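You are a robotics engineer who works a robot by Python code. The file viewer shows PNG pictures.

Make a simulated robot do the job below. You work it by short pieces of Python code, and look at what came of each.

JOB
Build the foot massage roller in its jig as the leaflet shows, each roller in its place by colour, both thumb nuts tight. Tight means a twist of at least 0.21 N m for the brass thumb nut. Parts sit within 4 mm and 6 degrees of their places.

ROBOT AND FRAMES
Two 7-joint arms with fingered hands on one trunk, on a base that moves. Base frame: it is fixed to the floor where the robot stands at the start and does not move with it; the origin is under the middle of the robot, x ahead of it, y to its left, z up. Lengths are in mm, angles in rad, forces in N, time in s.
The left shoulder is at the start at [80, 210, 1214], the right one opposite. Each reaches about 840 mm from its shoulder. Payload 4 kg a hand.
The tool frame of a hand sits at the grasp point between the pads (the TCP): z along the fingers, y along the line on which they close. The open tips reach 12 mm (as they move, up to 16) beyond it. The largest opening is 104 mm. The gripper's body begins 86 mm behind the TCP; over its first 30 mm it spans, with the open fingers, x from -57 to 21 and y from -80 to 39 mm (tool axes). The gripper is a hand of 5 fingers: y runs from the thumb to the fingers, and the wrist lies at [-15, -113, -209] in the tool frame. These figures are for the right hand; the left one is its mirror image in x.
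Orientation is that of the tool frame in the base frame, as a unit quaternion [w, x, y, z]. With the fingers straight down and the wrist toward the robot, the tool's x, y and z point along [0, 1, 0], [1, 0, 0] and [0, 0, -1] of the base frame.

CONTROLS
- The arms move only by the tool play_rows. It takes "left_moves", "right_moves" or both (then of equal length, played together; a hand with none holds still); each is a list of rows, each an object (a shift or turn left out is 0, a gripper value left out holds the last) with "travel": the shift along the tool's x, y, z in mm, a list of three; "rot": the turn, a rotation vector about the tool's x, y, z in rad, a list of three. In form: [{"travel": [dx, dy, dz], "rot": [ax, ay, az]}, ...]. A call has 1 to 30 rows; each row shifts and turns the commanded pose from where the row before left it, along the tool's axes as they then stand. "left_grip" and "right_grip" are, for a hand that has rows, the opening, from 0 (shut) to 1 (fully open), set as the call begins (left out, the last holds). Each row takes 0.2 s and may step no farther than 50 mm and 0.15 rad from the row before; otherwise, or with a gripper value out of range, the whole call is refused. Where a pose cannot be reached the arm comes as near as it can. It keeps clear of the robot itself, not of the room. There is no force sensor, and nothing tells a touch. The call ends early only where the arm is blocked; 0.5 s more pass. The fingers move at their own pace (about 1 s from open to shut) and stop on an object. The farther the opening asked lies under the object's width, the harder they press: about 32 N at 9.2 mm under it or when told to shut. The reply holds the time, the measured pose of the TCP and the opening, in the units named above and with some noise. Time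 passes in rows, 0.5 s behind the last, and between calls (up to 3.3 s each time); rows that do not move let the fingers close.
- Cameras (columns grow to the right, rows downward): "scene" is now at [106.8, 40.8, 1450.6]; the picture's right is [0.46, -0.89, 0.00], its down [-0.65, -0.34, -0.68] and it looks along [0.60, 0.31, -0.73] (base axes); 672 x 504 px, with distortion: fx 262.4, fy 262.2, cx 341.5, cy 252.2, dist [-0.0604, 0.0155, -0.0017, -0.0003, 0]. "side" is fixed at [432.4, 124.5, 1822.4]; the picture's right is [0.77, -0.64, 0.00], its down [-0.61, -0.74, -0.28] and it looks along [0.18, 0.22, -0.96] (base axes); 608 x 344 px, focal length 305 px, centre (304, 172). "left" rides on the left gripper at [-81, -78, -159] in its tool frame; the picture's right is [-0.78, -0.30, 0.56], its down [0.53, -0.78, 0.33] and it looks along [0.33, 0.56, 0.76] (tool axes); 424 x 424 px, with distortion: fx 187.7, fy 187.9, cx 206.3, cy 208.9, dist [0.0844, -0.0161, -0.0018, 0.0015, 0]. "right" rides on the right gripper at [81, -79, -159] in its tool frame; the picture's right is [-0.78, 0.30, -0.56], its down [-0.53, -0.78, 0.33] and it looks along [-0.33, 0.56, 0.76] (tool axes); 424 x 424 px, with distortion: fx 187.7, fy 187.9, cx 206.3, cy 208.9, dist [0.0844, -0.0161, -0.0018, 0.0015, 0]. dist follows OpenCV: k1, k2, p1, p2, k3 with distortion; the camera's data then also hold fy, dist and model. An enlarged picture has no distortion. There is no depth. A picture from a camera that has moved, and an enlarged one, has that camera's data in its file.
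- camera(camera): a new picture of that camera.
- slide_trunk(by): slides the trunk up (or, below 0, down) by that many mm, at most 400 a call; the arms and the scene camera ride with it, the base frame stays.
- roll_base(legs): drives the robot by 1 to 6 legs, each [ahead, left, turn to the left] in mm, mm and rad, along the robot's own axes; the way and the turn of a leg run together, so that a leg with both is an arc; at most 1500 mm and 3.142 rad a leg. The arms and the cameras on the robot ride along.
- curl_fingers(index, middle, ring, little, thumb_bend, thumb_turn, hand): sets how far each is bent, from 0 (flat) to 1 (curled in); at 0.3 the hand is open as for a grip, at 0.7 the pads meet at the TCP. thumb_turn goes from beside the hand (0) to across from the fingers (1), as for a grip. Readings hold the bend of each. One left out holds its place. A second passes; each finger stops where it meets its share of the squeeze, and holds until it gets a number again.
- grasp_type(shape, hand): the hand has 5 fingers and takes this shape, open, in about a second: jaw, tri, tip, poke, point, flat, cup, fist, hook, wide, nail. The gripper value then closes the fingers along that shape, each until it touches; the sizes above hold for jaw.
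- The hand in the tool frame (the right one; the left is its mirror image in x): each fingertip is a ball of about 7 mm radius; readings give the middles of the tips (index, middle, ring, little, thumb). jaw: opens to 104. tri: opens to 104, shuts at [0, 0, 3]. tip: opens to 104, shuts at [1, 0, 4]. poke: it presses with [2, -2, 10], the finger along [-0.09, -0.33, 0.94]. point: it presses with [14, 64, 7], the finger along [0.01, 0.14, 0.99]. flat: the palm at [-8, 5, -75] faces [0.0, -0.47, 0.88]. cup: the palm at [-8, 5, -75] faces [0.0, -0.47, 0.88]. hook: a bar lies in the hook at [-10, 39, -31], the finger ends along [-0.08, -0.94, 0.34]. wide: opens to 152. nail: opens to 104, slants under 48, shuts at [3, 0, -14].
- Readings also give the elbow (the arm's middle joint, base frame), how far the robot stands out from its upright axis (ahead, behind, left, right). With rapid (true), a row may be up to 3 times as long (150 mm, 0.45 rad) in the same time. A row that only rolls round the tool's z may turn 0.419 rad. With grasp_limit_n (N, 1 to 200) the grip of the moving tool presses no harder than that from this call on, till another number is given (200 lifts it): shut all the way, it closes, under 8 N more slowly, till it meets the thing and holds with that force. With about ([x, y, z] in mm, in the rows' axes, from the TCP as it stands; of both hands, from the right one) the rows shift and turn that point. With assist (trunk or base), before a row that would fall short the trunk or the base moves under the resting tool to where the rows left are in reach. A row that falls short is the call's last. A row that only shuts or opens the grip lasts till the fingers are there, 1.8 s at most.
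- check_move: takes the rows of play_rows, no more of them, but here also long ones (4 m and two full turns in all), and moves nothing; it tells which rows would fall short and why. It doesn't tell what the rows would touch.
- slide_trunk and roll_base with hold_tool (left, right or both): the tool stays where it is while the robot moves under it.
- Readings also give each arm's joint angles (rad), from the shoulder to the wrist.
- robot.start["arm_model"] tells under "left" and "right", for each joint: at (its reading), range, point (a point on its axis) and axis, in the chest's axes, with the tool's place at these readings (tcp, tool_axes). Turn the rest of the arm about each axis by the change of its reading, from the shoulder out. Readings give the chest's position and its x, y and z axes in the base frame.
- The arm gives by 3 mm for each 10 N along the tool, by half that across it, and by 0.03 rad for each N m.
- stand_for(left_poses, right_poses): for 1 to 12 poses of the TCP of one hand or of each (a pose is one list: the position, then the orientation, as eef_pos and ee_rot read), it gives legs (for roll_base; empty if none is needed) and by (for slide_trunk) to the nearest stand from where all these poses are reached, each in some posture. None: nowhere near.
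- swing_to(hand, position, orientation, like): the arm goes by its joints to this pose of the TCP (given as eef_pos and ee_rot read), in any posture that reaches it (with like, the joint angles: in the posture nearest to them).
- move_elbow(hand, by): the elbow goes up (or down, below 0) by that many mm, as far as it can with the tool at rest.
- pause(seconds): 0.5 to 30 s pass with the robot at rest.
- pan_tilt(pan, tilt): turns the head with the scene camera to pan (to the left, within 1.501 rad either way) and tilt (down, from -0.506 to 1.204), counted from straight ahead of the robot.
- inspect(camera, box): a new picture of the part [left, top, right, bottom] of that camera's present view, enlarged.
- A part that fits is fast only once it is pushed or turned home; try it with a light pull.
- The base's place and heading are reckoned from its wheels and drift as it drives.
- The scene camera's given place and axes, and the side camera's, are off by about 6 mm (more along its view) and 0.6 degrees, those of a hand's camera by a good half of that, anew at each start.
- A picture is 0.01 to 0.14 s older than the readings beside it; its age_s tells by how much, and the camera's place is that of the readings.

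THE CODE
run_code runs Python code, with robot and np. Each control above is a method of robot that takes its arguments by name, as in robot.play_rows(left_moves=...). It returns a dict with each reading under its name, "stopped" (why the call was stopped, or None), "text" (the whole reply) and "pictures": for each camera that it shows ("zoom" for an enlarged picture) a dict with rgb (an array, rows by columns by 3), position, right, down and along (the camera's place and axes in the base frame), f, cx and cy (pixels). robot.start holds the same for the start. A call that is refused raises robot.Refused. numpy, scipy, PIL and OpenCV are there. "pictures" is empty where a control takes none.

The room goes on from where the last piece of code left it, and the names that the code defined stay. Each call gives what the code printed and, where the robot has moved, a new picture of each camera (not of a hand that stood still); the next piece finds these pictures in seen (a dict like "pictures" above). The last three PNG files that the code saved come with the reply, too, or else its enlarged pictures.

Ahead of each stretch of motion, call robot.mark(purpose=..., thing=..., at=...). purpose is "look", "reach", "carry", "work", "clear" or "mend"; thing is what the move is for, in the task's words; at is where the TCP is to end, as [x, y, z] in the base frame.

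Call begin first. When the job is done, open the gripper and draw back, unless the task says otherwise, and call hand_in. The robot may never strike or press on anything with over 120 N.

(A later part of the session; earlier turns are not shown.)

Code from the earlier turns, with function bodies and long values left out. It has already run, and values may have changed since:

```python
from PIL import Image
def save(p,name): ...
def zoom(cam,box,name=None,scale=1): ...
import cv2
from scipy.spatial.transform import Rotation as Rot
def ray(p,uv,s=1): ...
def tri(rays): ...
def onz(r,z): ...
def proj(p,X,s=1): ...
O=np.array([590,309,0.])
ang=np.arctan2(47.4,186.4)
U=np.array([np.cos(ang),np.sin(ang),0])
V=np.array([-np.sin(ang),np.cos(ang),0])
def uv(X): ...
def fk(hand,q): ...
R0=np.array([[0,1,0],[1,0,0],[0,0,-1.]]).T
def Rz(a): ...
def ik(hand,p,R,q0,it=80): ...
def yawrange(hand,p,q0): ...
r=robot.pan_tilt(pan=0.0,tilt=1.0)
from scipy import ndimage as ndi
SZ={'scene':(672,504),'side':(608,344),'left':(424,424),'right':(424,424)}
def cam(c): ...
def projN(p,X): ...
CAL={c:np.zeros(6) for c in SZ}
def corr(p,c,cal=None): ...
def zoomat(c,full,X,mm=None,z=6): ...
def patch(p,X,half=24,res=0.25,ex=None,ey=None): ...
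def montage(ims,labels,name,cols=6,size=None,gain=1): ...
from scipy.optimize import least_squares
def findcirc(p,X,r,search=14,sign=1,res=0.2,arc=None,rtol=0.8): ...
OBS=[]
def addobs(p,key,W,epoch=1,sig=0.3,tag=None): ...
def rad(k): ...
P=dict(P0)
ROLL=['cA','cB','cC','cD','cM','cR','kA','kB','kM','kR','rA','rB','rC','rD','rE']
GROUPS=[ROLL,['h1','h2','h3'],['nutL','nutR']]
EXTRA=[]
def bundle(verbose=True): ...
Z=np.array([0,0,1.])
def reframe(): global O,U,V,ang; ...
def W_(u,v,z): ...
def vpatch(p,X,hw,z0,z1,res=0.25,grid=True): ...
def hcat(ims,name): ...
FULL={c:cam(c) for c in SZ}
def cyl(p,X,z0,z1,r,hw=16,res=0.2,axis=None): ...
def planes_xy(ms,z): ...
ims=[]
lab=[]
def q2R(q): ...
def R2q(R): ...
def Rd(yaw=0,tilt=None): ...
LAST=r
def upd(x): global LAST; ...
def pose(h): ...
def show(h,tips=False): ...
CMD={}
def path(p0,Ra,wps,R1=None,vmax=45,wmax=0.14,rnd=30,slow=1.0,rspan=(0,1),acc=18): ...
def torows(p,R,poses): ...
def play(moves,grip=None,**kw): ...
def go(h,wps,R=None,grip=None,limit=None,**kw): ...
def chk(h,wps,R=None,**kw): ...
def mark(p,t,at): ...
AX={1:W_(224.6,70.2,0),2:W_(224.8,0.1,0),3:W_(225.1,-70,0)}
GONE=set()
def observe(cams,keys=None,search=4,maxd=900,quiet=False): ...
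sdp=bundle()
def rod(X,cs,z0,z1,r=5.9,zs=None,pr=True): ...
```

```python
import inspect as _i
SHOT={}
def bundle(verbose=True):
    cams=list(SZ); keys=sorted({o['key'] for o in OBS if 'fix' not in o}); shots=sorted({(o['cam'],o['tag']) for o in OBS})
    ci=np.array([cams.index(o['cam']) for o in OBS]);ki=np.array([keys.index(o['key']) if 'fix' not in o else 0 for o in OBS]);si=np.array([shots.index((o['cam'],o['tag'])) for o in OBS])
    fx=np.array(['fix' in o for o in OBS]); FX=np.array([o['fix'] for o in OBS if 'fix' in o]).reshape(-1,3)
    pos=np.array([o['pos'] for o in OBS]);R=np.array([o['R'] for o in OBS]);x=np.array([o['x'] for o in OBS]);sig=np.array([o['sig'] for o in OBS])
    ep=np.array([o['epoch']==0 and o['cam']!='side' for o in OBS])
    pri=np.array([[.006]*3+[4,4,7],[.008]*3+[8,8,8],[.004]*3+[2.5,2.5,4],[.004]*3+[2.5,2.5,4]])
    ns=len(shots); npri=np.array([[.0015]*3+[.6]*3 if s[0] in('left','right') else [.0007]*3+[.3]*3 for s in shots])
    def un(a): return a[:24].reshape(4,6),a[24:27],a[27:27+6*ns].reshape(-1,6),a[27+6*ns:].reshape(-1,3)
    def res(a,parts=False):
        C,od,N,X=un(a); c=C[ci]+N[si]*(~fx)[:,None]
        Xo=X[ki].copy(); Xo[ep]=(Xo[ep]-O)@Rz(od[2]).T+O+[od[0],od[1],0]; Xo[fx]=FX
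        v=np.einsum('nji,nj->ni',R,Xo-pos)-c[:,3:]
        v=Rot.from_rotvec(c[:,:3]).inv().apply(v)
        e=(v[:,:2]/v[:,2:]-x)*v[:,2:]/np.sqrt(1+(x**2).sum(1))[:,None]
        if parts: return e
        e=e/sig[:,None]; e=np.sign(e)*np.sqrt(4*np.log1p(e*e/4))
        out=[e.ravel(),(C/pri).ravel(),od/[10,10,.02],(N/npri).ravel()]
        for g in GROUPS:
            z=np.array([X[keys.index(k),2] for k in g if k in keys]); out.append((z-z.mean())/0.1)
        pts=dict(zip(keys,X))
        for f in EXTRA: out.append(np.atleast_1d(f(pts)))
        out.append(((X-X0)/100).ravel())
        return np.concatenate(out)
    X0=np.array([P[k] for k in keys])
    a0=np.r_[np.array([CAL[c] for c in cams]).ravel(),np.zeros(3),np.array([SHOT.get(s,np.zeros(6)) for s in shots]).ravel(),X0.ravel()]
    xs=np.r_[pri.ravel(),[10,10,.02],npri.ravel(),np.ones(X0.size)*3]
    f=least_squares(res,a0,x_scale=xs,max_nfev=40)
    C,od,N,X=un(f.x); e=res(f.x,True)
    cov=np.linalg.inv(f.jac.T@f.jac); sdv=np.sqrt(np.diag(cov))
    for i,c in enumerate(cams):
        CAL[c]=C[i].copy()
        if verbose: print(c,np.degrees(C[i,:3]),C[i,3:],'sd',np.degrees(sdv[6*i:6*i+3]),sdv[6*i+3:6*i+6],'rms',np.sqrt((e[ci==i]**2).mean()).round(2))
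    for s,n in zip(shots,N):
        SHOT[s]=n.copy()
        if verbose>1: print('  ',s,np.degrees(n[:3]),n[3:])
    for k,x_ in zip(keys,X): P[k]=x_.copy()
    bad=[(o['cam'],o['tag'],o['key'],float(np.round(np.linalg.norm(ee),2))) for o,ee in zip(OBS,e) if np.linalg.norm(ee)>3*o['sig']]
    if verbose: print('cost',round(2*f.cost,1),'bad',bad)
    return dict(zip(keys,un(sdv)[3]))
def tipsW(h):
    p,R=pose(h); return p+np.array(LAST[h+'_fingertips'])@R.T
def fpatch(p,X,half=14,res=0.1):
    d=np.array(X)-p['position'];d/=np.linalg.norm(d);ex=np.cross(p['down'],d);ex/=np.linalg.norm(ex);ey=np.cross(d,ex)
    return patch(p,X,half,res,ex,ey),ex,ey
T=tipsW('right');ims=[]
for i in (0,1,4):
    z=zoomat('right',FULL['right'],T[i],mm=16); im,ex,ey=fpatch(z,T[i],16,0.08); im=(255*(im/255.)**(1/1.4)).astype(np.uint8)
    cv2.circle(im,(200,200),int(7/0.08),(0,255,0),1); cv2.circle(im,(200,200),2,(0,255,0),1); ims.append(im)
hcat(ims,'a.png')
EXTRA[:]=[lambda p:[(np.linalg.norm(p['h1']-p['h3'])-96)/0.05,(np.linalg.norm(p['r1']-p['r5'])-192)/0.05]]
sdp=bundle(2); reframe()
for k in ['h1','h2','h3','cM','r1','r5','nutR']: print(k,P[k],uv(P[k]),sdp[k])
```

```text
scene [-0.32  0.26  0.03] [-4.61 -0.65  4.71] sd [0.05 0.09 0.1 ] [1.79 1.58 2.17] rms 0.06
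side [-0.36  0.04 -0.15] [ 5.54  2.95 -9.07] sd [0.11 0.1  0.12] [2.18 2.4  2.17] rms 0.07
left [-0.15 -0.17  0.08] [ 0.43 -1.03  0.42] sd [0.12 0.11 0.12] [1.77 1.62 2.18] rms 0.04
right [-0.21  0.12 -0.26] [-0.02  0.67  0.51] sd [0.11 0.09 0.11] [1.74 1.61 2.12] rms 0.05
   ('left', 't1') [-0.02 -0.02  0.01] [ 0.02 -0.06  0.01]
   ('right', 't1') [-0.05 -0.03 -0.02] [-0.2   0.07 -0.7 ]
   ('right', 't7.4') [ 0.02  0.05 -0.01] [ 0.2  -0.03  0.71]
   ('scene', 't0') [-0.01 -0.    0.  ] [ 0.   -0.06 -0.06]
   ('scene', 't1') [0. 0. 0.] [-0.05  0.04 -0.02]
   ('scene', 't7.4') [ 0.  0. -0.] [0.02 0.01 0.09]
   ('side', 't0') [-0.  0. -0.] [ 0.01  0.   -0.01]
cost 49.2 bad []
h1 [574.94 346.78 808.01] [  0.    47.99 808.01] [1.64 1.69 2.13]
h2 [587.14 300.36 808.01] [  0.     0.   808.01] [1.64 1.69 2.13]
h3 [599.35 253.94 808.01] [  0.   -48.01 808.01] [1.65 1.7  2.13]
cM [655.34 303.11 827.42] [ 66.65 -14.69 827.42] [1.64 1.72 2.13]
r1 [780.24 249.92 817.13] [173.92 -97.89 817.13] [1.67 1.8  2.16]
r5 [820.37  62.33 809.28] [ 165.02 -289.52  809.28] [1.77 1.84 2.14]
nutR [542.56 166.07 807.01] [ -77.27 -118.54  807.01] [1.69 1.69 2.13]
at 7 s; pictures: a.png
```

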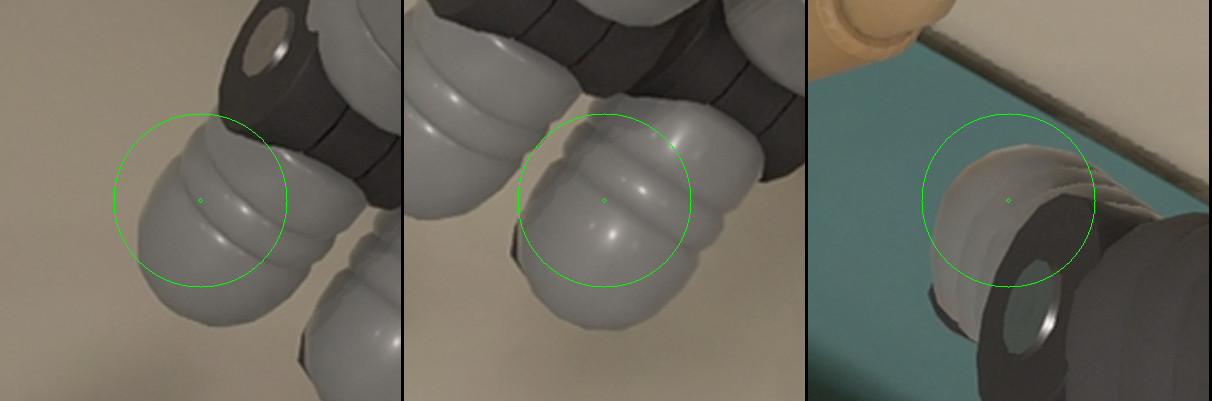

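```python
def addfix(p,Xtrue,Xseen,sig=0.6,key='tip'):
    addobs(p,key,Xseen,sig=sig,tag='t%.1f'%LAST['t']); OBS[-1]['fix']=np.array(Xtrue)
CALold={c:CAL[c].copy() for c in CAL}
# the patches above were made with the previous calibration
CAL['right']=np.r_[np.radians([-0.26,0.1,-0.28]),-0.59,1.59,-1.59]
for i,off in ((0,(2.0,3.0)),(1,(0.1,3.3)),(4,(1.1,2.9))):
    z=zoomat('right',FULL['right'],T[i],mm=16); im,ex,ey=fpatch(z,T[i],16,0.08)
    addfix(z,T[i],T[i]+off[0]*ex+off[1]*ey,0.7)
CAL['right']=CALold['right']
sdp=bundle(2); reframe()
for k in ['h1','h2','h3','cM']: print(k,P[k],uv(P[k]),sdp[k])
for k in AX: print(k); o=rod(AX[k],['right','scene','left'],835,895); AX[k]=np.r_[np.mean(o,0)[:2],0]
show('right')
```

```text
scene [-0.31  0.22 -0.01] [-6.32 -0.94  5.  ] sd [0.05 0.08 0.1 ] [1.33 0.91 1.73] rms 0.06
side [-0.35  0.03 -0.2 ] [ 4.37  1.58 -8.57] sd [0.11 0.1  0.12] [1.92 1.99 1.6 ] rms 0.07
left [-0.17 -0.19  0.05] [-0.91 -0.26  1.11] sd [0.12 0.1  0.12] [1.49 1.11 1.7 ] rms 0.04
right [-0.17  0.1  -0.29] [-1.58 -0.84  0.03] sd [0.11 0.09 0.11] [0.56 0.59 1.8 ] rms 0.21
   ('left', 't1') [-0.02 -0.03  0.01] [-0.05 -0.01  0.02]
   ('right', 't1') [-0.06 -0.03 -0.03] [-0.14  0.18 -0.68]
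   ('right', 't7.4') [ 0.02  0.05 -0.01] [ 0.23 -0.04  0.74]
   ('scene', 't0') [-0.01 -0.    0.01] [ 0.   -0.04 -0.04]
   ('scene', 't1') [ 0.01  0.   -0.  ] [-0.05  0.03 -0.03]
   ('scene', 't7.4') [ 0.  0. -0.] [ 0.01 -0.    0.08]
   ('side', 't0') [-0.  0. -0.] [ 0.01  0.   -0.01]
cost 54.7 bad []
h1 [574.89 348.87 807.98] [  0.    47.99 807.98] [1.08 0.84 1.58]
h2 [587.14 302.47 807.98] [  0.     0.   807.98] [1.07 0.83 1.58]
h3 [599.39 256.06 807.97] [  0.   -48.01 807.97] [1.07 0.83 1.58]
cM [655.33 305.29 827.39] [ 66.65 -14.69 827.39] [1.07 0.81 1.58]
1
   right {'off': 0.377, 'sl': -0.001, 'r': 5.784, 'rms': 0.007}
   scene {'off': -1.344, 'sl': 0.001, 'r': 5.888, 'rms': 0.008}
   left {'off': -2.798, 'sl': -0.001, 'r': 5.887, 'rms': 0.013}
      [223.88  70.24 835.  ] [-0.  0. -0.]
      [223.9   70.27 895.  ] [ 0.05 -0.08  0.05]
2
   right {'off': -1.914, 'sl': 0.002, 'r': 5.793, 'rms': 0.004}
   scene {'off': -1.333, 'sl': 0.002, 'r': 5.904, 'rms': 0.028}
   left {'off': -2.806, 'sl': -0.001, 'r': 5.904, 'rms': 0.005}
      [223.86   0.48 835.  ] [ 0.16 -0.14 -0.03]
      [224.16   0.33 895.  ] [ 0.16 -0.13 -0.03]
3
   right {'off': -3.203, 'sl': 0.004, 'r': 5.873, 'rms': 0.03}
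   scene {'off': -1.209, 'sl': -0.0, 'r': 5.859, 'rms': 0.011}
   left {'off': -2.812, 'sl': 0.0, 'r': 5.905, 'rms': 0.004}
      [224.65 -69.75 835.  ] [ 0.1   0.02 -0.12]
      [224.37 -69.67 895.  ] [ 0.02  0.   -0.02]
t=7.4 right uvz=[221.88 -72.61 960.2 ] yaw=-0.004 tilt(u,v)=[-0.16  0.02] w=38.8 elbow=[-151.  -74. 1018.] q=[-0.55  0.92  0.51  1.23 -0.44 -1.4  -0.01] chestz=1215.2
at 7 s; pictures: 191_zoom.png, 193_zoom.png, 195_zoom.png
```

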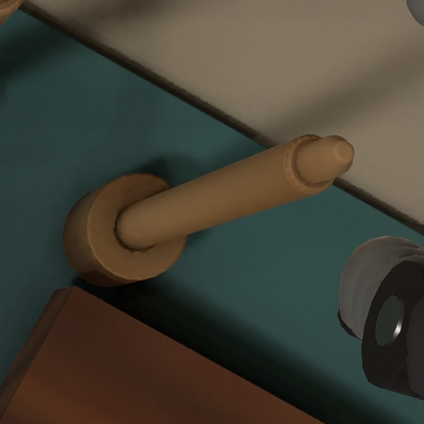

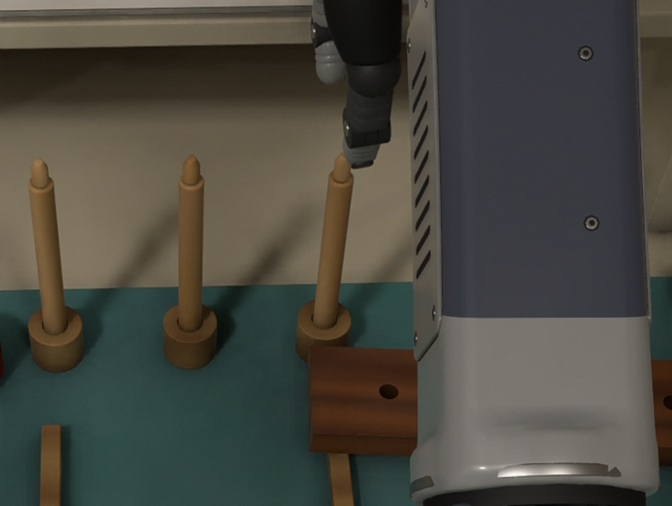

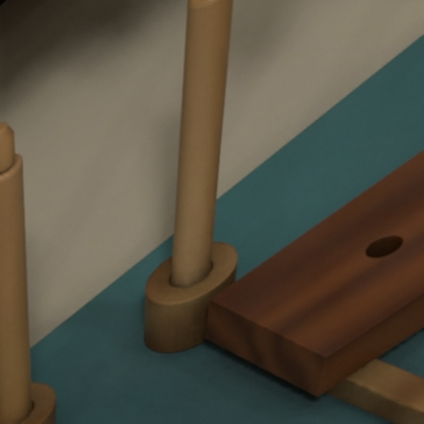

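```python
def sync(h): CMD[h]=pose(h)
sync('right')
g=AX[3]-2*U+903*Z
mark('reach','axle',g)
go('right',[g+40*Z,g],Rd(),slow=1.5,limit=20); show('right')
def grip(h,g,limit=None,n=1):
    return play({h:[CMD[h]]*n},{h:g},**({} if limit is None else {'grasp_limit_n':limit}))
grip('right',0); show('right',True)
z=zoom('right',[130,150,290,310],'a.png',1.5)
o=rod(AX[3],['right','scene','left'],830,885)
p,R=pose('right'); print([R.T@(x-p) for x in o])
```

```text
t=8.7 right uvz=[222.68 -70.34 901.1 ] yaw=0.001 tilt(u,v)=[0.57 0.01] w=37.3 elbow=[-170.  -83.  996.] q=[-0.56  0.81  0.52  1.18 -0.4  -1.24  0.02] chestz=1215.1
t=11.0 right uvz=[224.19 -69.71 903.9 ] yaw=0.003 tilt(u,v)=[0.43 0.19] w=0.6 elbow=[-173.  -83.  995.] q=[-0.55  0.82  0.52  1.18 -0.4  -1.25  0.02] chestz=1215.2
   tips [[10.8, 8.9, 4.0], [-8.5, -3.5, 0.6], [-25.1, -9.0, -59.3], [-36.1, -7.1, -66.1], [-1.0, -9.1, 2.0]] bend [0.67, 0.73, 0.98, 0.99, 0.67, 1.0]
   right {'off': -1.53, 'sl': -0.03, 'r': 6.06, 'rms': 0.023}
   scene {'off': -1.576, 'sl': -0.036, 'r': 5.968, 'rms': 0.014}
   left {'off': -1.051, 'sl': -0.035, 'r': 5.924, 'rms': 0.008}
      [224.53 -69.17 830.  ] [ 0.3   0.04 -0.34]
      [224.93 -67.21 885.  ] [ 0.21  0.03 -0.23]
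[array([ 0.29, -0.23, 73.9 ]), array([ 2.44,  0.6 , 18.91])]
at 11 s; pictures: scene, right, side, a.png
```

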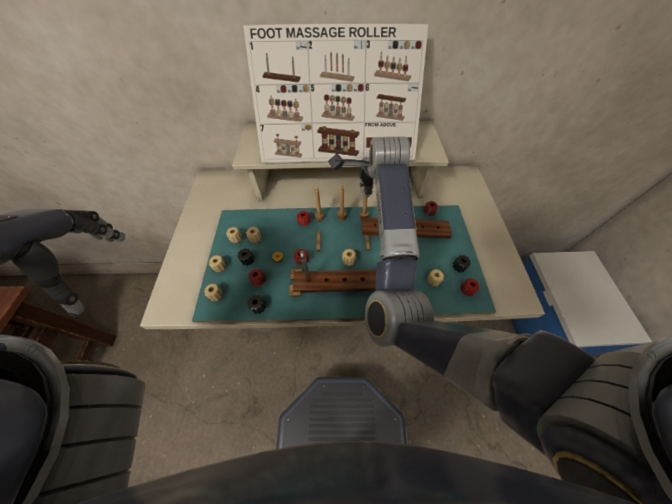

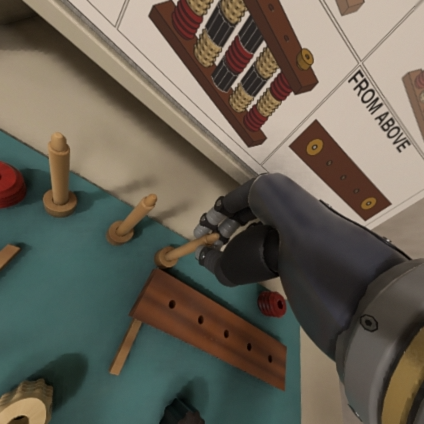

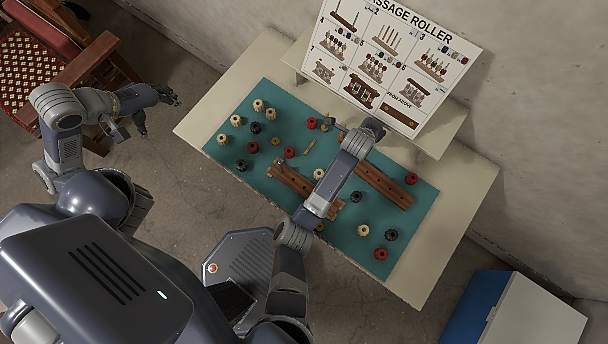

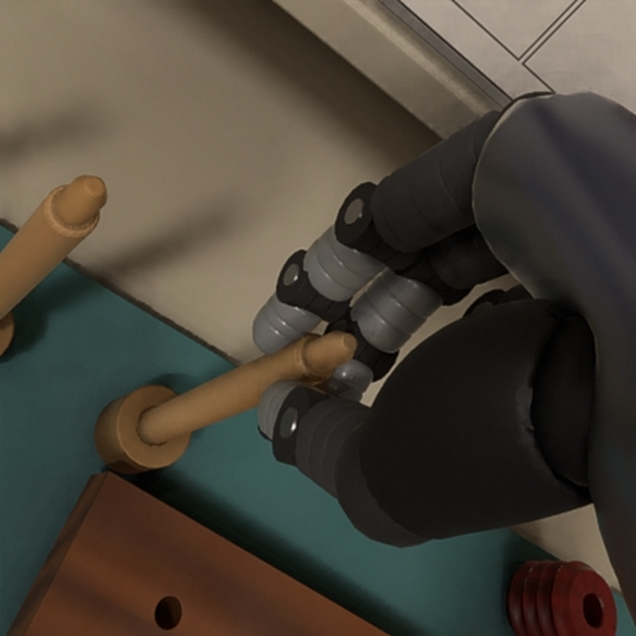

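```python
c0=CMD['right'][0]
mark('carry','axle',P['h3']+[0,0,125])
a=c0-2.9*V-0.6*U
play({'right':[(a,Rd()),(a,Rd()),(a+6*Z,Rd()),(a+16*Z,Rd()),(a+30*Z,Rd())]+path(a+30*Z,Rd(),[a+62*Z,np.r_[(P['h3']-3*V-0.5*U)[:2],965],np.r_[(P['h3']-3*V-0.5*U)[:2],940]],slow=1.5)})
show('right',True)
observe(['right','scene'],keys=['h1','h2','h3','cM','rB','nutR','nutL'],search=4)
p,R=pose('right')
o=rod(np.r_[(p+3*V)[:2],0],['right','scene','left','side'],p[2]-100,p[2]-25)
print([R.T@(x-p) for x in o])
ims=[vpatch(zoomat(c,FULL[c],p-55*Z,mm=85),p+3*V,25,795,975)[0] for c in ['right','scene','left']]
hcat(ims,'a.png')
```

```text
t=14.1 right uvz=[  1.55 -51.16 938.6 ] yaw=0.000 tilt(u,v)=[ 0.07 -0.09] w=0.0 elbow=[-308. -129.  924.] q=[-0.96  0.32  0.47  2.07 -0.4  -1.72  0.24] chestz=1214.1
   tips [[8.9, 4.0, 3.0], [-10.1, -8.2, -1.3], [-24.6, -3.6, -66.0], [-37.0, -5.5, -71.4], [1.6, 2.1, -1.5]] bend [0.7, 0.75, 1.0, 1.0, 0.74, 1.0]
r:h1[ 0.8 -0.2] r:h3[ 0.9 -0.2] r:cM[ 0.9 -0.1] r:rB[ 0.9 -0.5] r:nutL[ 1.1 -0.4] s:h1[-0. -0.] s:h2[-0.  0.] s:h3[-0.   0.1] s:cM[ 0.1 -0. ] s:nutL[0.  0.1]
   right {'off': -1.23, 'sl': 0.084, 'r': 6.31, 'rms': 0.175}
   scene {'off': -9.502, 'sl': 0.004, 'r': 5.503, 'rms': 0.271}
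   side {'off': 8.961, 'sl': -0.021, 'r': 5.684, 'rms': 0.21}
      [ 12.33 -47.85 838.6 ] [-4.6   7.27 -5.03]
      [  6.06 -48.3  913.6 ] [-5.45  8.61 -5.95]
[array([  3.47,  10.66, 100.01]), array([ 2.91,  4.48, 25.  ])]
Traceback (most recent call last):
  File "code19", line 10, in <module>
    ims=[vpatch(zoomat(c,FULL[c],p-55*Z,mm=85),p+3*V,25,795,975)[0] for c in ['right','scene','left']]
         ~~~~~~^^^^^^^^^^^^^^^^^^^^^^^^^^^^^^^^^^^^^^^^^^^^^^^^^
  File "code12", line 9, in vpatch
    d=np.array(X)-p['position'];d[2]=0;d/=np.linalg.norm(d);ex=np.cross(d,Z)
                  ~^^^^^^^^^^^^
TypeError: 'NoneType' object is not subscriptable
at 14 s; pictures: scene, right, side, 229_zoom.png, 230_zoom.png, 231_zoom.png
```

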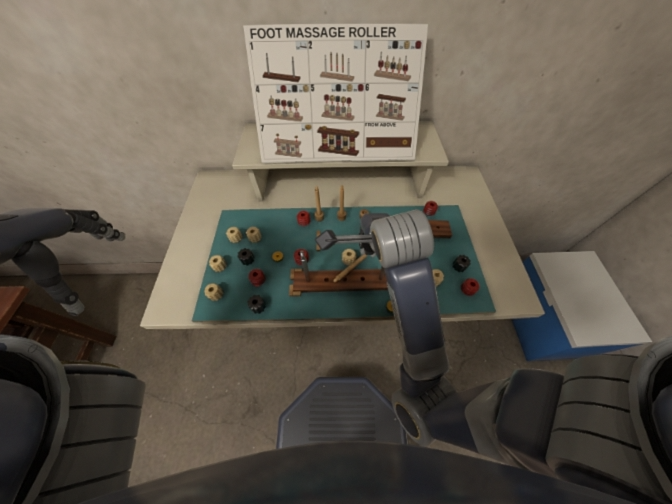

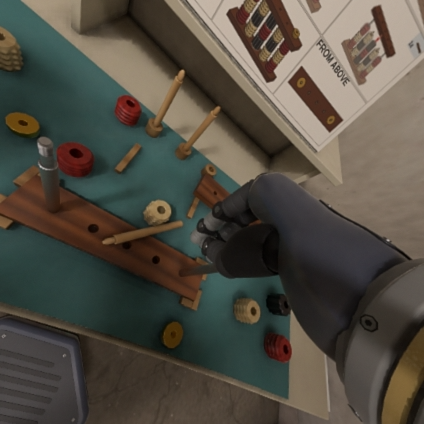

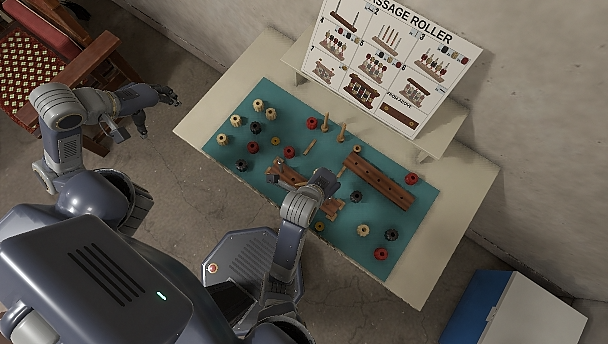

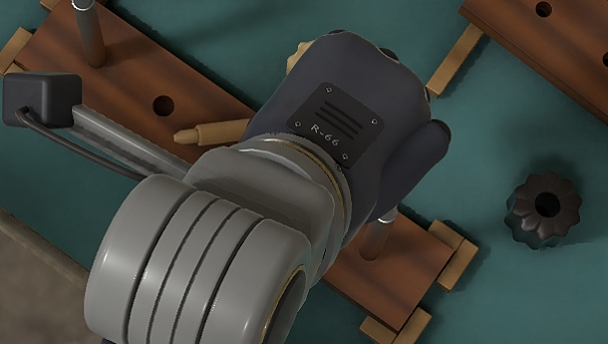

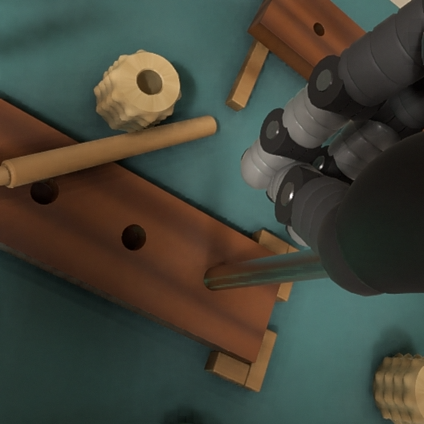

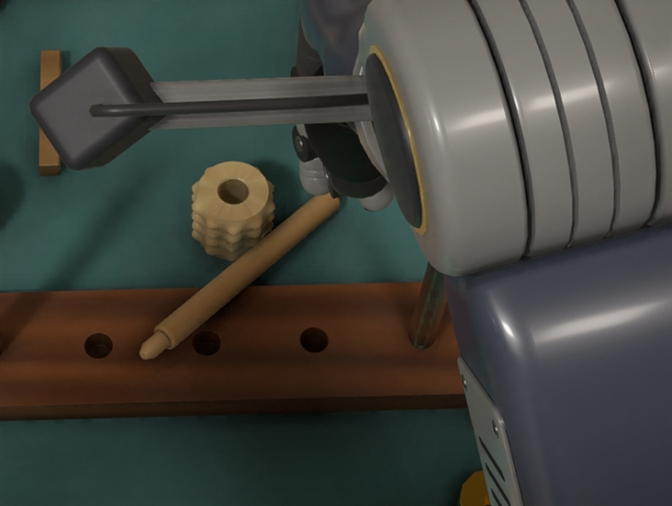

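```python
Q={}
for c in ['right','scene']:
    FULL[c]=cam(c); Q[c]=zoomat(c,FULL[c],W_(35,-18,810),mm=75)
hcat([cv2.resize(Q['right']['rgb'],None,fx=1.5,fy=1.5,interpolation=cv2.INTER_CUBIC),Q['scene']['rgb']],'a.png')
FULL['side']=cam('side');FULL['left']=cam('left')
print(projN(corr(FULL['left'],'left'),W_(35,-18,810)))
```

```text
[423.38 102.33]
at 14 s; pictures: a.png
```

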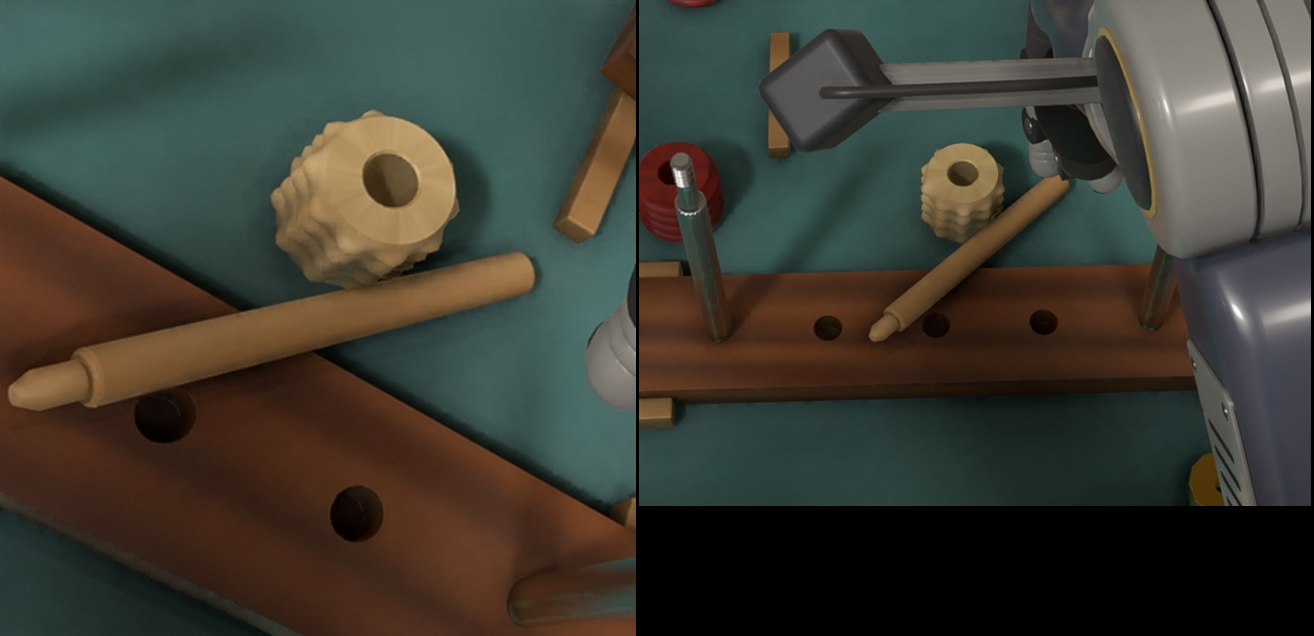

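```python
def rodplane(p,A,B,r=5.9,hw=14,res=0.2,vis=False):
    A=np.array(A,float);B=np.array(B,float);L=np.linalg.norm(B-A);ax=(B-A)/L;M=(A+B)/2
    ex=np.cross(M-p['position'],ax);ex/=np.linalg.norm(ex)
    a=np.arange(-hw,hw+1e-6,res);b=np.arange(-L/2,L/2,0.5);AA,BB=np.meshgrid(a,b)
    m=projN(p,M+AA[...,None]*ex+BB[...,None]*ax).astype(np.float32)
    im0=cv2.remap(p['rgb'],m[...,0],m[...,1],cv2.INTER_CUBIC)
    im=ndi.gaussian_filter(im0.astype(np.float32),(3,1,0))
    g=np.linalg.norm(np.gradient(im,axis=1),axis=2); gs=np.sqrt(g)
    n=len(a);best=(-1,);rows=np.arange(len(b))
    for sl in np.arange(-0.12,0.121,0.005):
        sh=np.array([np.roll(gs[i],-int(round(sl*b[i]/res))) for i in rows]).mean(0)
        for w in range(int((2*r-0.6)/res),int((2*r+0.8)/res)+1):
            s=np.minimum(sh[:-w],sh[w:])+0.3*(sh[:-w]+sh[w:]); j=s.argmax()
            if s[j]>best[0]: best=(s[j],sl,j,w)
    _,sl,j,w=best; E=[]
    for jj in (j,j+w):
        e=[]
        for i in rows:
            c=jj+int(round(sl*b[i]/res)); lo=max(c-3,1);hi=min(c+4,n-1)
            if hi-lo<3: e.append(np.nan);continue
            k=lo+g[i,lo:hi].argmax(); y0,y1,y2=g[i,k-1:k+2]; den=y0-2*y1+y2
            e.append(a[k]+res*(np.clip(0.5*(y0-y2)/den,-1,1) if den<0 else 0))
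        E.append(np.array(e))
    mid=(E[0]+E[1])/2;ok=np.isfinite(mid)
    f=least_squares(lambda c:c[0]+c[1]*b[ok]-mid[ok],[np.nanmedian(mid),sl],loss='cauchy',f_scale=0.1)
    pt=lambda s:M+ax*s+ex*(f.x[0]+f.x[1]*s)
    nrm=np.cross(pt(-L/2)-p['position'],pt(L/2)-p['position']);nrm/=np.linalg.norm(nrm)
    return dict(n=nrm,o=np.array(p['position']),off=f.x[0],sl=f.x[1],r=np.nanmedian(E[1]-E[0])/2,rms=np.sqrt(np.median(f.fun**2)),ex=ex,s=best[0],im=im0)
def onplanes(ms,X,ax):
    A=np.array([m['n'] for m in ms]+[ax]);b=np.array([m['n']@m['o'] for m in ms]+[ax@X])
    x=np.linalg.lstsq(A,b,rcond=None)[0];return x,(A@x-b)[:-1]
def pm(m): return {a:float(np.round(m[a],3)) for a in ('off','sl','r','rms')}
tip,e=tri([ray(Q['right'],(11,396),1.5),ray(Q['scene'],(872-639,339))]);print(uv(tip),e)
bot=onz(ray(Q['right'],(528,271),1.5),797.5);print(uv(bot),np.linalg.norm(tip-bot))
ax=(tip-bot)/np.linalg.norm(tip-bot)
ms=[rodplane(Q[c],bot+15*ax,bot+112*ax) for c in Q];print([pm(m) for m in ms])
b2,_=onplanes(ms,bot,ax);t2,_=onplanes(ms,tip,ax);print(uv(b2),uv(t2),np.degrees(np.arccos(abs(ms[0]['n']@ms[1]['n']))))
ax=(t2-b2)/np.linalg.norm(t2-b2);print(ax@U,ax@V,ax[2])
```

```text
[-13.64  28.04 823.11] [0.07731563935091222, 0.07731563935094694]
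[ 82.42 -64.91 797.5 ] 136.10593258067752
[{'off': 0.116, 'sl': -0.001, 'r': 6.077, 'rms': 0.014}, {'off': 0.108, 'sl': 0.007, 'r': 6.043, 'rms': 0.022}]
[ 82.51 -64.15 795.03] [-13.56  27.35 825.92] 12.04448764546235
-0.7052484586446505 0.6717137305366755 0.22677141748431875
at 14 s; pictures: none, as the robot has not moved
```

```python
ZB=808.0; ZM=791.4
def hand_spheres(h,w=20,shape='tri'):
    t=w/2+7; s=[]
    def chain(pts,rs,n=4):
        for (a,ra),(b,rb) in zip(zip(pts[:-1],rs[:-1]),zip(pts[1:],rs[1:])):
            for f in np.linspace(0,1,n): s.append([*(np.array(a)*(1-f)+np.array(b)*f),ra*(1-f)+rb*f])
    xs={'tri':(9,-9),'tip':(1,),'nail':(1,),'jaw':(6,-11,-28,-43)}[shape]
    for x in xs: chain([(x,t,3),(x,t+14,-20),(x,t*0.6+28,-48),(x,25,-88)],[7,8,10,13])
    chain([(0,-t,3),(0,-t-14,-24),(0,-t*0.6-26,-55),(0,-42,-95)],[7.5,10,16,22])
    s+= [[-6,8,-100,28],[-31,8,-100,27],[-5,-24,-118,28],[-30,-24,-118,28],[-15,-55,-131,40],[-15,-80,-164,42],[-15,-113,-209,62],[86,-87,-170,28],[45,-80,-165,15]]
    if shape!='jaw': s+=[[-34,12,-60,22],[-30,-7,-57,12]]
    if shape in('tip','nail'): s+=[[-12,14,-58,20]]
    s=np.array(s,float)
    if h=='left': s[:,0]*=-1
    return s
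RODS={'postL':(0,96,948.,6),'postR':(0,-96,948.,6),'ax1':(223.9,70.2,931,6),'ax2':(224,0.4,931,6)}
def obstacles(skip=()):
    o={k:v for k,v in RODS.items() if k not in skip}
    for k in ROLL:
        if k not in GONE and k not in skip: u=uv(P[k]); o[k]=(u[0],u[1],827.5,20.5)
    for k in ('nutL','nutR'):
        if k not in GONE and k not in skip: u=uv(P[k]); o[k]=(u[0],u[1],807,15.5)
    return o
BOX={'table':(-112,420,-530,530,700,ZM),'base':(-28,28,-138,138,ZM,ZB),'shelf':(288,430,-310,310,930,957),'leaf':(315,430,-220,220,957,1240),'rail':(135,205,-335,-55,ZM,819)}
def clear(h,poses,w=20,shape='tri',skip=(),extra=None,top=4):
    s=hand_spheres(h,w,shape)
    if extra is not None: s=np.vstack([s,extra])
    best={}
    for i,(p,R) in enumerate(poses):
        c=p+s[:,:3]@R.T; c=np.c_[(c-O)@U,(c-O)@V,c[:,2]]
        for k,(u,v,zt,r) in obstacles(skip).items():
            dr=np.hypot(c[:,0]-u,c[:,1]-v)-r; dz=c[:,2]-zt
            d=np.where((dr>0)&(dz>0),np.hypot(dr,dz),np.maximum(dr,dz))-s[:,3]; j=d.argmin()
            if k not in best or d[j]<best[k][0]: best[k]=(round(float(d[j]),1),i,s[j,:3].round().tolist())
        for k,b in BOX.items():
            if k in skip: continue
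            q=np.maximum(np.array(b[0::2])-c,c-np.array(b[1::2])); d=np.linalg.norm(np.maximum(q,0),axis=1)+np.minimum(q.max(1),0)-s[:,3]; j=d.argmin()
            if k not in best or d[j]<best[k][0]: best[k]=(round(float(d[j]),1),i,s[j,:3].round().tolist())
    out=sorted(best.items(),key=lambda x:x[1][0])[:top]; return out
bot=W_(82.4,-64.6,796.8);tip=W_(-13.6,27.6,825.3);ax=(tip-bot)/np.linalg.norm(tip-bot)
G=bot+102*ax; yaw=np.arctan2(-(ax@U),ax@V); print(uv(G),yaw)
Rp=Rd(yaw)@Rot.from_rotvec([0.15,0,0]).as_matrix(); print('z.n',Rp[:,2]@Rd(yaw)[:,1])
pk=G-3.0*Rp[:,2]
sync('right')
ps=path(*CMD['right'],[pk+75*Z,pk+35*Z],Rp,rspan=(0.1,0.9)); print(len(ps),clear('right',ps,30))
print(clear('right',path(pk+35*Z,Rp,[pk]),30))
def Rup(axt,psi):
    """tool orientation that puts the tool-frame direction axt straight up, with tool z heading psi (left of U)"""
    a=np.array(axt)/np.linalg.norm(axt); f=np.array([0,0,1.])-a[2]*a; f/=np.linalg.norm(f)
    F_=U*np.cos(psi)+V*np.sin(psi)
    return np.c_[Z,F_,np.cross(Z,F_)]@np.c_[a,f,np.cross(a,f)].T
axt=Rp.T@ax; print(axt)
Rf=Rup(axt,np.radians(50)); rodS=np.array([[*(np.array([0,0,3])+axt*s),6] for s in np.arange(-96,35,10)])
H1=np.r_[P['h1'][:2],0]
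ps=path(pk,Rp,[pk+60*Z,W_(-10,25,1010),H1+985*Z,H1+935*Z],Rf,rspan=(0.25,0.85)); print(len(ps),clear('right',ps[2:],12,extra=rodS))
print(clear('right',[(H1+893*Z,Rf)],30))
x=robot.check_move(right_moves=torows(*CMD['right'],[(pk+75*Z,Rp),(pk,Rp),(pk+60*Z,Rp)]+ps[4::2]+[(H1+893*Z,Rf)]));print(x['text'])
```

```text
[ 10.46   4.49 818.16] 0.805586706019398
z.n -0.14943813247359922
9 [('postR', (25.8, 1, [-34.0, 12.0, -60.0])), ('cM', (26.1, 8, [-9.0, 22.0, 3.0])), ('base', (34.9, 8, [9.0, 22.0, 3.0])), ('postL', (46.2, 7, [9.0, 25.0, -88.0]))]
[('base', (-0.1, 1, [9.0, 22.0, 3.0])), ('table', (16.5, 1, [9.0, 22.0, 3.0])), ('cM', (17.0, 1, [-9.0, 27.0, -5.0])), ('postR', (20.4, 1, [-15.0, -55.0, -131.0]))]
[ 0.98 -0.03 -0.21]
26 [('cM', (-0.8, 0, [-55.0, 2.0, 15.0])), ('base', (21.2, 0, [-35.0, 1.0, 10.0])), ('table', (24.0, 0, [-94.0, 3.0, 23.0])), ('postL', (24.7, 23, [0.0, -13.0, 3.0]))]
[('postL', (21.3, 0, [0.0, -22.0, 3.0])), ('base', (42.1, 0, [-34.0, 12.0, -60.0])), ('postR', (51.5, 0, [-6.0, 8.0, -100.0])), ('table', (58.4, 0, [-34.0, 12.0, -60.0]))]
every row is in reach
right fingertips at the last pose, as now bent (base frame): [[580.0, 353.0, 902.0], [566.0, 349.0, 884.0], [541.0, 288.0, 883.0], [537.0, 282.0, 872.0], [576.0, 347.0, 895.0]]
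at 14 s; pictures: scene, side
```

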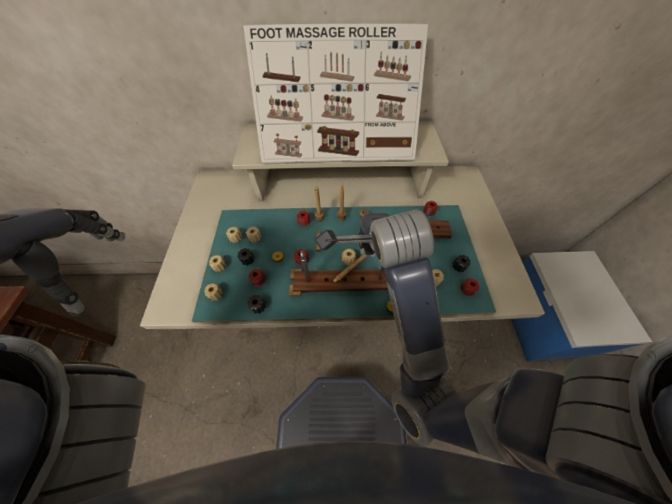

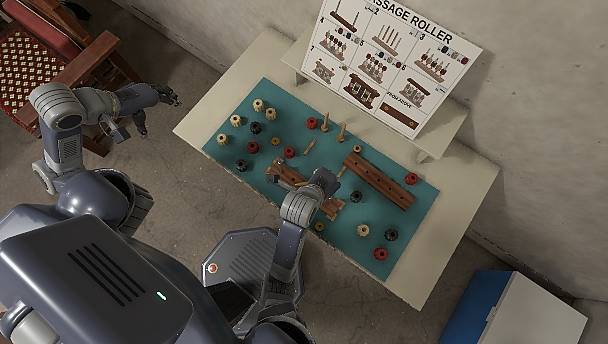

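```python
Rp=Rd(yaw)@Rot.from_rotvec([0.10,0.07,0]).as_matrix(); print(Rp.T@ax)
pk=G-2.5*Rp[:,2]
print(clear('right',path(pk+35*Z,Rp,[pk]),26))
mark('mend','dropped axle',pk)
go('right',[pk+75*Z,pk+25*Z],Rp,grip=0.27,rspan=(0.05,0.8),slow=1.5); show('right',True)
observe(['right'],keys=['h1','h2','h3','cM','rB','nutL'])
Q={}
for c in ['right','scene']:
    FULL[c]=cam(c); Q[c]=zoomat(c,FULL[c],G,mm=55)
ims=[]
T=tipsW('right')
for c in Q:
    im=Q[c]['rgb'].copy()
    for X in [bot,tip,G]: cv2.circle(im,tuple(projN(Q[c],X).round().astype(int).tolist()),2,(0,255,0),1)
    for X in T[[0,1,4]]: cv2.circle(im,tuple(projN(Q[c],X).round().astype(int).tolist()),2,(255,0,0),1)
    ims.append(im)
hcat(ims,'a.png')
m=rodplane(Q['right'],bot+55*ax,bot+115*ax);print(pm(m),m['ex'])
```

```text
[ 0.99 -0.02 -0.14]
[('base', (0.5, 1, [-9.0, 20.0, 3.0])), ('postR', (8.2, 1, [-15.0, -55.0, -131.0])), ('cM', (16.1, 1, [-9.0, 29.0, -12.0])), ('table', (16.6, 1, [-9.0, 20.0, 3.0]))]
t=16.6 right uvz=[ 10.68   4.55 846.9 ] yaw=0.805 tilt(u,v)=[-6.97 -1.19] w=28.0 elbow=[-294. -129.  927.] q=[-0.8   0.34  0.52  1.71  0.17 -1.56 -0.51] chestz=1213.9
   tips [[8.3, 21.0, 4.1], [-8.9, 21.4, 3.8], [-25.3, -7.5, -55.7], [-37.5, -8.8, -62.0], [0.0, -22.1, 2.8]] bend [0.6, 0.59, 0.95, 0.96, 0.6, 1.0]
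r:h1[1.1 0.4] r:h2[1.  0.3] r:h3[1.1 0.2] r:rB[1.7 0.5]
{'off': 0.864, 'sl': 0.002, 'r': 6.058, 'rms': 0.056} [0.52 0.8  0.3 ]
at 17 s; pictures: scene, right, side, a.png
```

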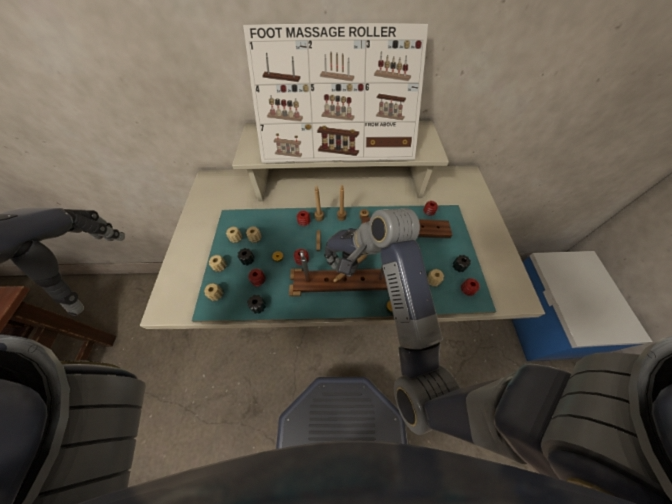

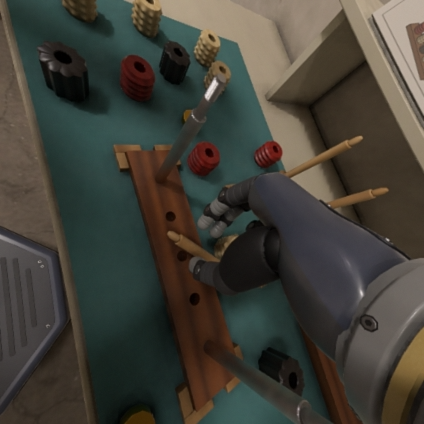

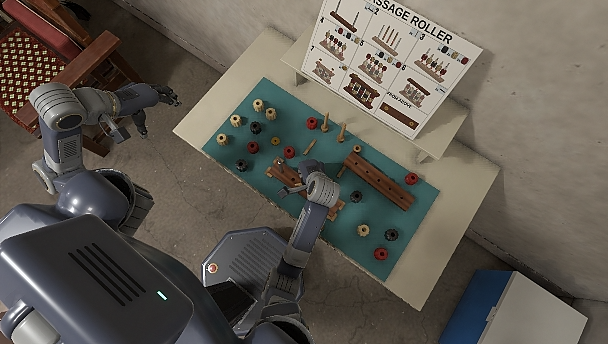

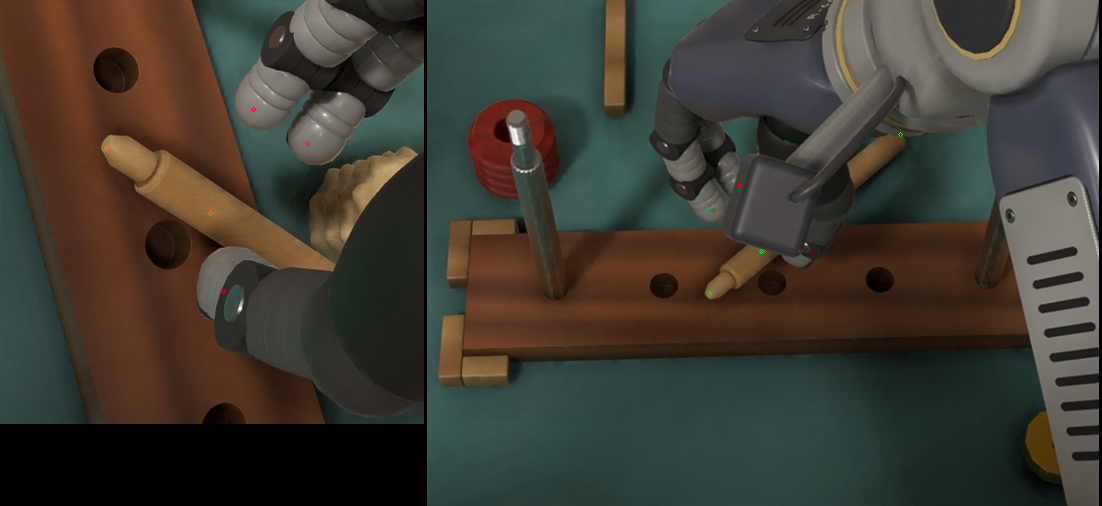

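```python
p,R=pose('right'); pc=corr(FULL['right'],'right')
a0=np.array([-15.3,-71.7,-153.1]);ad=np.array([0,.6037,.7972])
for px in [(337,345),(340,380),(352,410),(350,300)]:
    o,d=ray(pc,px);o=R.T@(o-p);d=R.T@d;n=np.cross(d,ad);n/=np.linalg.norm(n)
    st_=np.linalg.lstsq(np.c_[d,-ad],a0-o,rcond=None)[0];print(px,abs((a0-o)@n).round(1),st_[1].round(1))
for zz in (948,935,920):
    x=Rp.T@(W_(0,-96,zz)-pk); s=(x-a0)@ad; print(x,s.round(1),np.linalg.norm(x-a0-s*ad).round(1))
old=O.copy(); sdp=bundle(2); reframe(); print(O-old,P['h2'])
im=np.zeros((8,8,3),np.uint8);Image.fromarray(im).save('a.png')
```

```text
(337, 345) 15.7 41.7
(340, 380) 23.9 34.0
(352, 410) 27.2 27.3
(350, 300) 2.1 48.1
[ -53.12  -92.5  -122.76] 11.6 51.5
[ -54.03  -91.2  -109.86] 22.7 56.9
[-55.08 -89.7  -94.97] 35.5 63.5
scene [-0.3   0.24 -0.  ] [-6.68 -1.21  5.03] sd [0.05 0.08 0.09] [1.06 0.82 1.39] rms 0.06
side [-0.34  0.04 -0.19] [ 4.12  1.24 -8.6 ] sd [0.11 0.09 0.11] [1.69 1.91 1.37] rms 0.08
left [-0.17 -0.19  0.05] [-1.24 -0.43  1.2 ] sd [0.11 0.1  0.11] [1.23 0.99 1.5 ] rms 0.04
right [-0.18  0.08 -0.32] [-1.66 -0.96 -0.24] sd [0.1  0.08 0.1 ] [0.52 0.55 1.37] rms 0.18
   ('left', 't1') [-0.02 -0.03  0.01] [-0.07 -0.02  0.03]
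   ('right', 't1') [-0.04  0.01  0.01] [-0.06 -0.05 -0.53]
   ('right', 't14.1') [ 0.   -0.03 -0.01] [ 0.03  0.14 -0.42]
   ('right', 't16.6') [-0.02 -0.04 -0.05] [-0.34  0.2   0.12]
   ('right', 't7.4') [0.03 0.08 0.01] [ 0.32 -0.25  0.88]
   ('scene', 't0') [-0.02 -0.    0.  ] [ 0.   -0.03 -0.03]
   ('scene', 't1') [ 0.01  0.   -0.  ] [-0.05  0.03 -0.04]
   ('scene', 't14.1') [-0.  0.  0.] [-0.   -0.    0.02]
   ('scene', 't7.4') [ 0.01  0.   -0.  ] [ 0.01 -0.    0.06]
   ('side', 't0') [-0.  0. -0.] [ 0.01  0.   -0.01]
cost 61.8 bad []
[0.21 0.29 0.  ] [587.35 302.76 808.24]
at 17 s; pictures: a.png
```

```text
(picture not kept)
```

```python
def nopic(): Image.fromarray(np.zeros((8,8,3),np.uint8)).save('a.png')
pk2=pk+0.6*U+0.4*V
mark('mend','dropped axle',pk2)
go('right',[pk2],slow=2.0); show('right',True)
grip('right',0,18); show('right',True)
go('right',[pk2+30*Z]); show('right',True)
FULL['right']=cam('right'); p,R=pose('right'); z=zoomat('right',FULL['right'],p,mm=45); Image.fromarray(z['rgb']).resize((636,636)).save('a.png')
```

```text
t=17.4 right uvz=[ 11.95   4.33 821.  ] yaw=0.803 tilt(u,v)=[-6.93 -1.34] w=28.0 elbow=[-302. -142.  925.] q=[-0.8   0.3   0.52  1.66  0.19 -1.48 -0.52] chestz=1213.9
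   tips [[8.3, 21.0, 4.1], [-8.9, 21.4, 3.8], [-25.3, -7.5, -55.7], [-37.5, -8.8, -62.0], [0.0, -22.1, 2.8]] bend [0.6, 0.59, 0.95, 0.96, 0.6, 1.0]
t=18.7 right uvz=[ 12.14   4.28 821.3 ] yaw=0.803 tilt(u,v)=[-6.87 -1.24] w=8.7 elbow=[-302. -142.  925.] q=[-0.8   0.3   0.52  1.66  0.19 -1.48 -0.52] chestz=1213.9
   tips [[8.2, 12.0, 4.2], [-8.8, 10.6, 4.1], [-25.3, -7.5, -55.7], [-37.4, -8.0, -62.1], [0.6, -11.0, 3.1]] bend [0.66, 0.67, 0.95, 0.96, 0.67, 1.0]
t=19.6 right uvz=[ 11.8    3.75 852.1 ] yaw=0.809 tilt(u,v)=[-6.87 -1.26] w=6.2 elbow=[-291. -131.  924.] q=[-0.79  0.34  0.51  1.71  0.17 -1.57 -0.51] chestz=1213.9
   tips [[8.2, 12.0, 4.2], [-8.8, 10.6, 4.1], [-24.1, -5.9, -63.2], [-36.4, -6.2, -68.6], [0.2, -9.7, 2.8]] bend [0.67, 0.67, 1.0, 1.0, 0.68, 1.0]
at 20 s; pictures: scene, right, side, a.png
```

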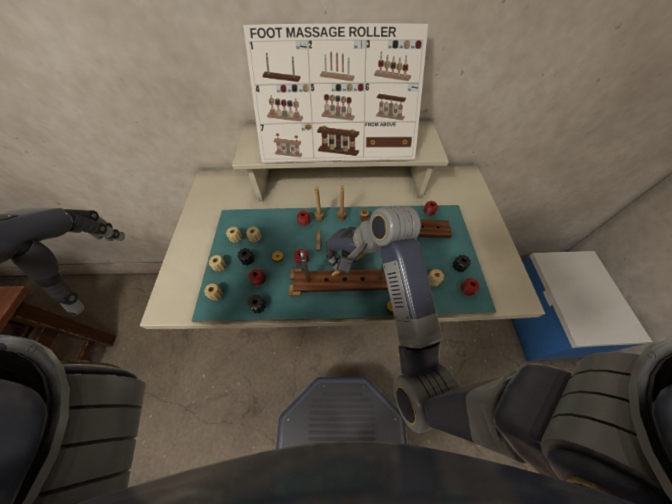

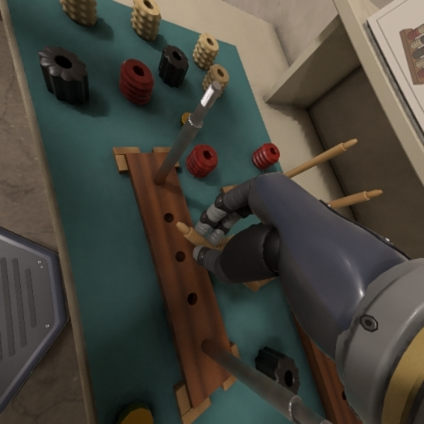

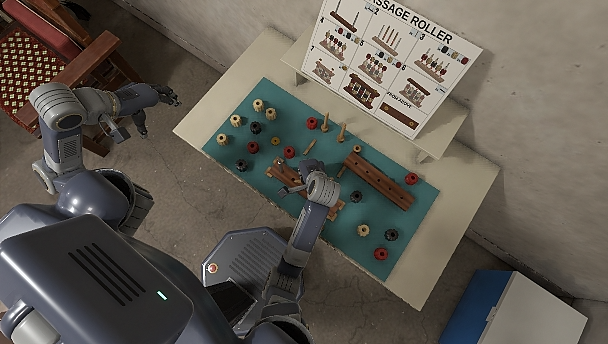

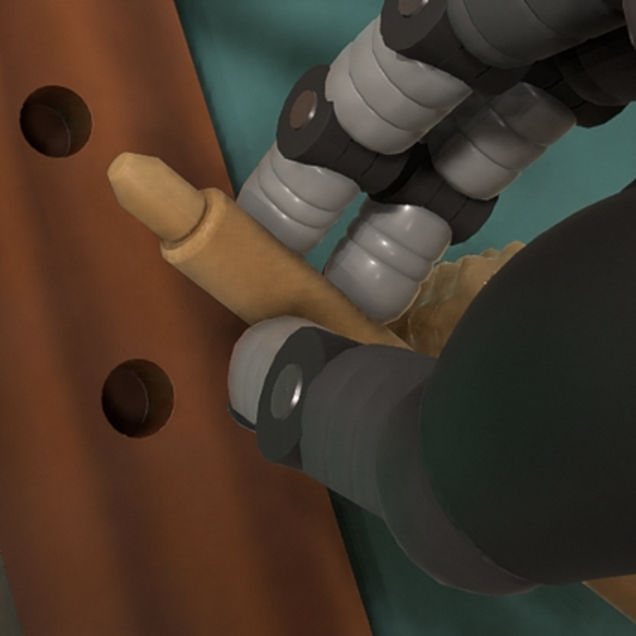

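```python
axt=np.array([0.988,0.06,-0.14]);axt/=np.linalg.norm(axt); ct=np.array([0,0.7,2.5])
p,R=pose('right')
m=rodplane(z,p+R@(ct-15*axt),p+R@(ct+16*axt),hw=11);print(pm(m),R.T@m['ex'])
Rf=Rup(axt,np.radians(50)); rodS=np.array([[*(ct+axt*s),6] for s in np.arange(-96,35,10)])
H1=np.r_[P['h1'][:2],0]; c0=CMD['right'][0]; tgt=H1+930*Z-Rf@ct
ps=path(*CMD['right'],[c0+45*Z,W_(-10,25,1005),tgt+55*Z,tgt],Rf,rspan=(0.18,0.85),slow=1.5); print(len(ps),clear('right',ps,12,extra=rodS))
mark('carry','axle',H1+896*Z)
play({'right':ps}); show('right',True)
p,R=pose('right'); A_=p+R@(ct-98*axt);B_=p+R@(ct-25*axt)
ims=[]
for c in ['right','scene','left','side']:
    FULL[c]=cam(c); Q[c]=zoomat(c,FULL[c],p-50*Z,mm=85)
    if Q[c] is not None: ims.append(vpatch(Q[c],p+R@ct,28,795,975)[0])
hcat(ims,'a.png')
```

```text
{'off': -0.585, 'sl': 0.048, 'r': 5.968, 'rms': 0.165} [-0.12  0.87 -0.48]
24 [('cM', (9.6, 0, [-65.0, -3.0, 12.0])), ('base', (20.0, 23, [-95.0, -5.0, 16.0])), ('postR', (23.2, 0, [-15.0, -55.0, -131.0])), ('postL', (26.7, 20, [0.0, -13.0, 3.0]))]
t=25.1 right uvz=[ -1.97  46.38 931.6 ] yaw=-0.466 tilt(u,v)=[36.44 43.51] w=6.3 elbow=[-446. -247.  934.] q=[-0.44 -0.32 -0.35  1.81 -1.63 -0.53  3.  ] chestz=1213.1
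   tips [[8.0, 10.7, 3.6], [-8.8, 9.3, 4.3], [-25.6, -4.1, -65.0], [-37.1, -5.4, -68.8], [0.2, -9.7, 2.8]] bend [0.68, 0.68, 1.0, 1.0, 0.68, 1.0]
at 25 s; pictures: scene, right, side, a.png
```

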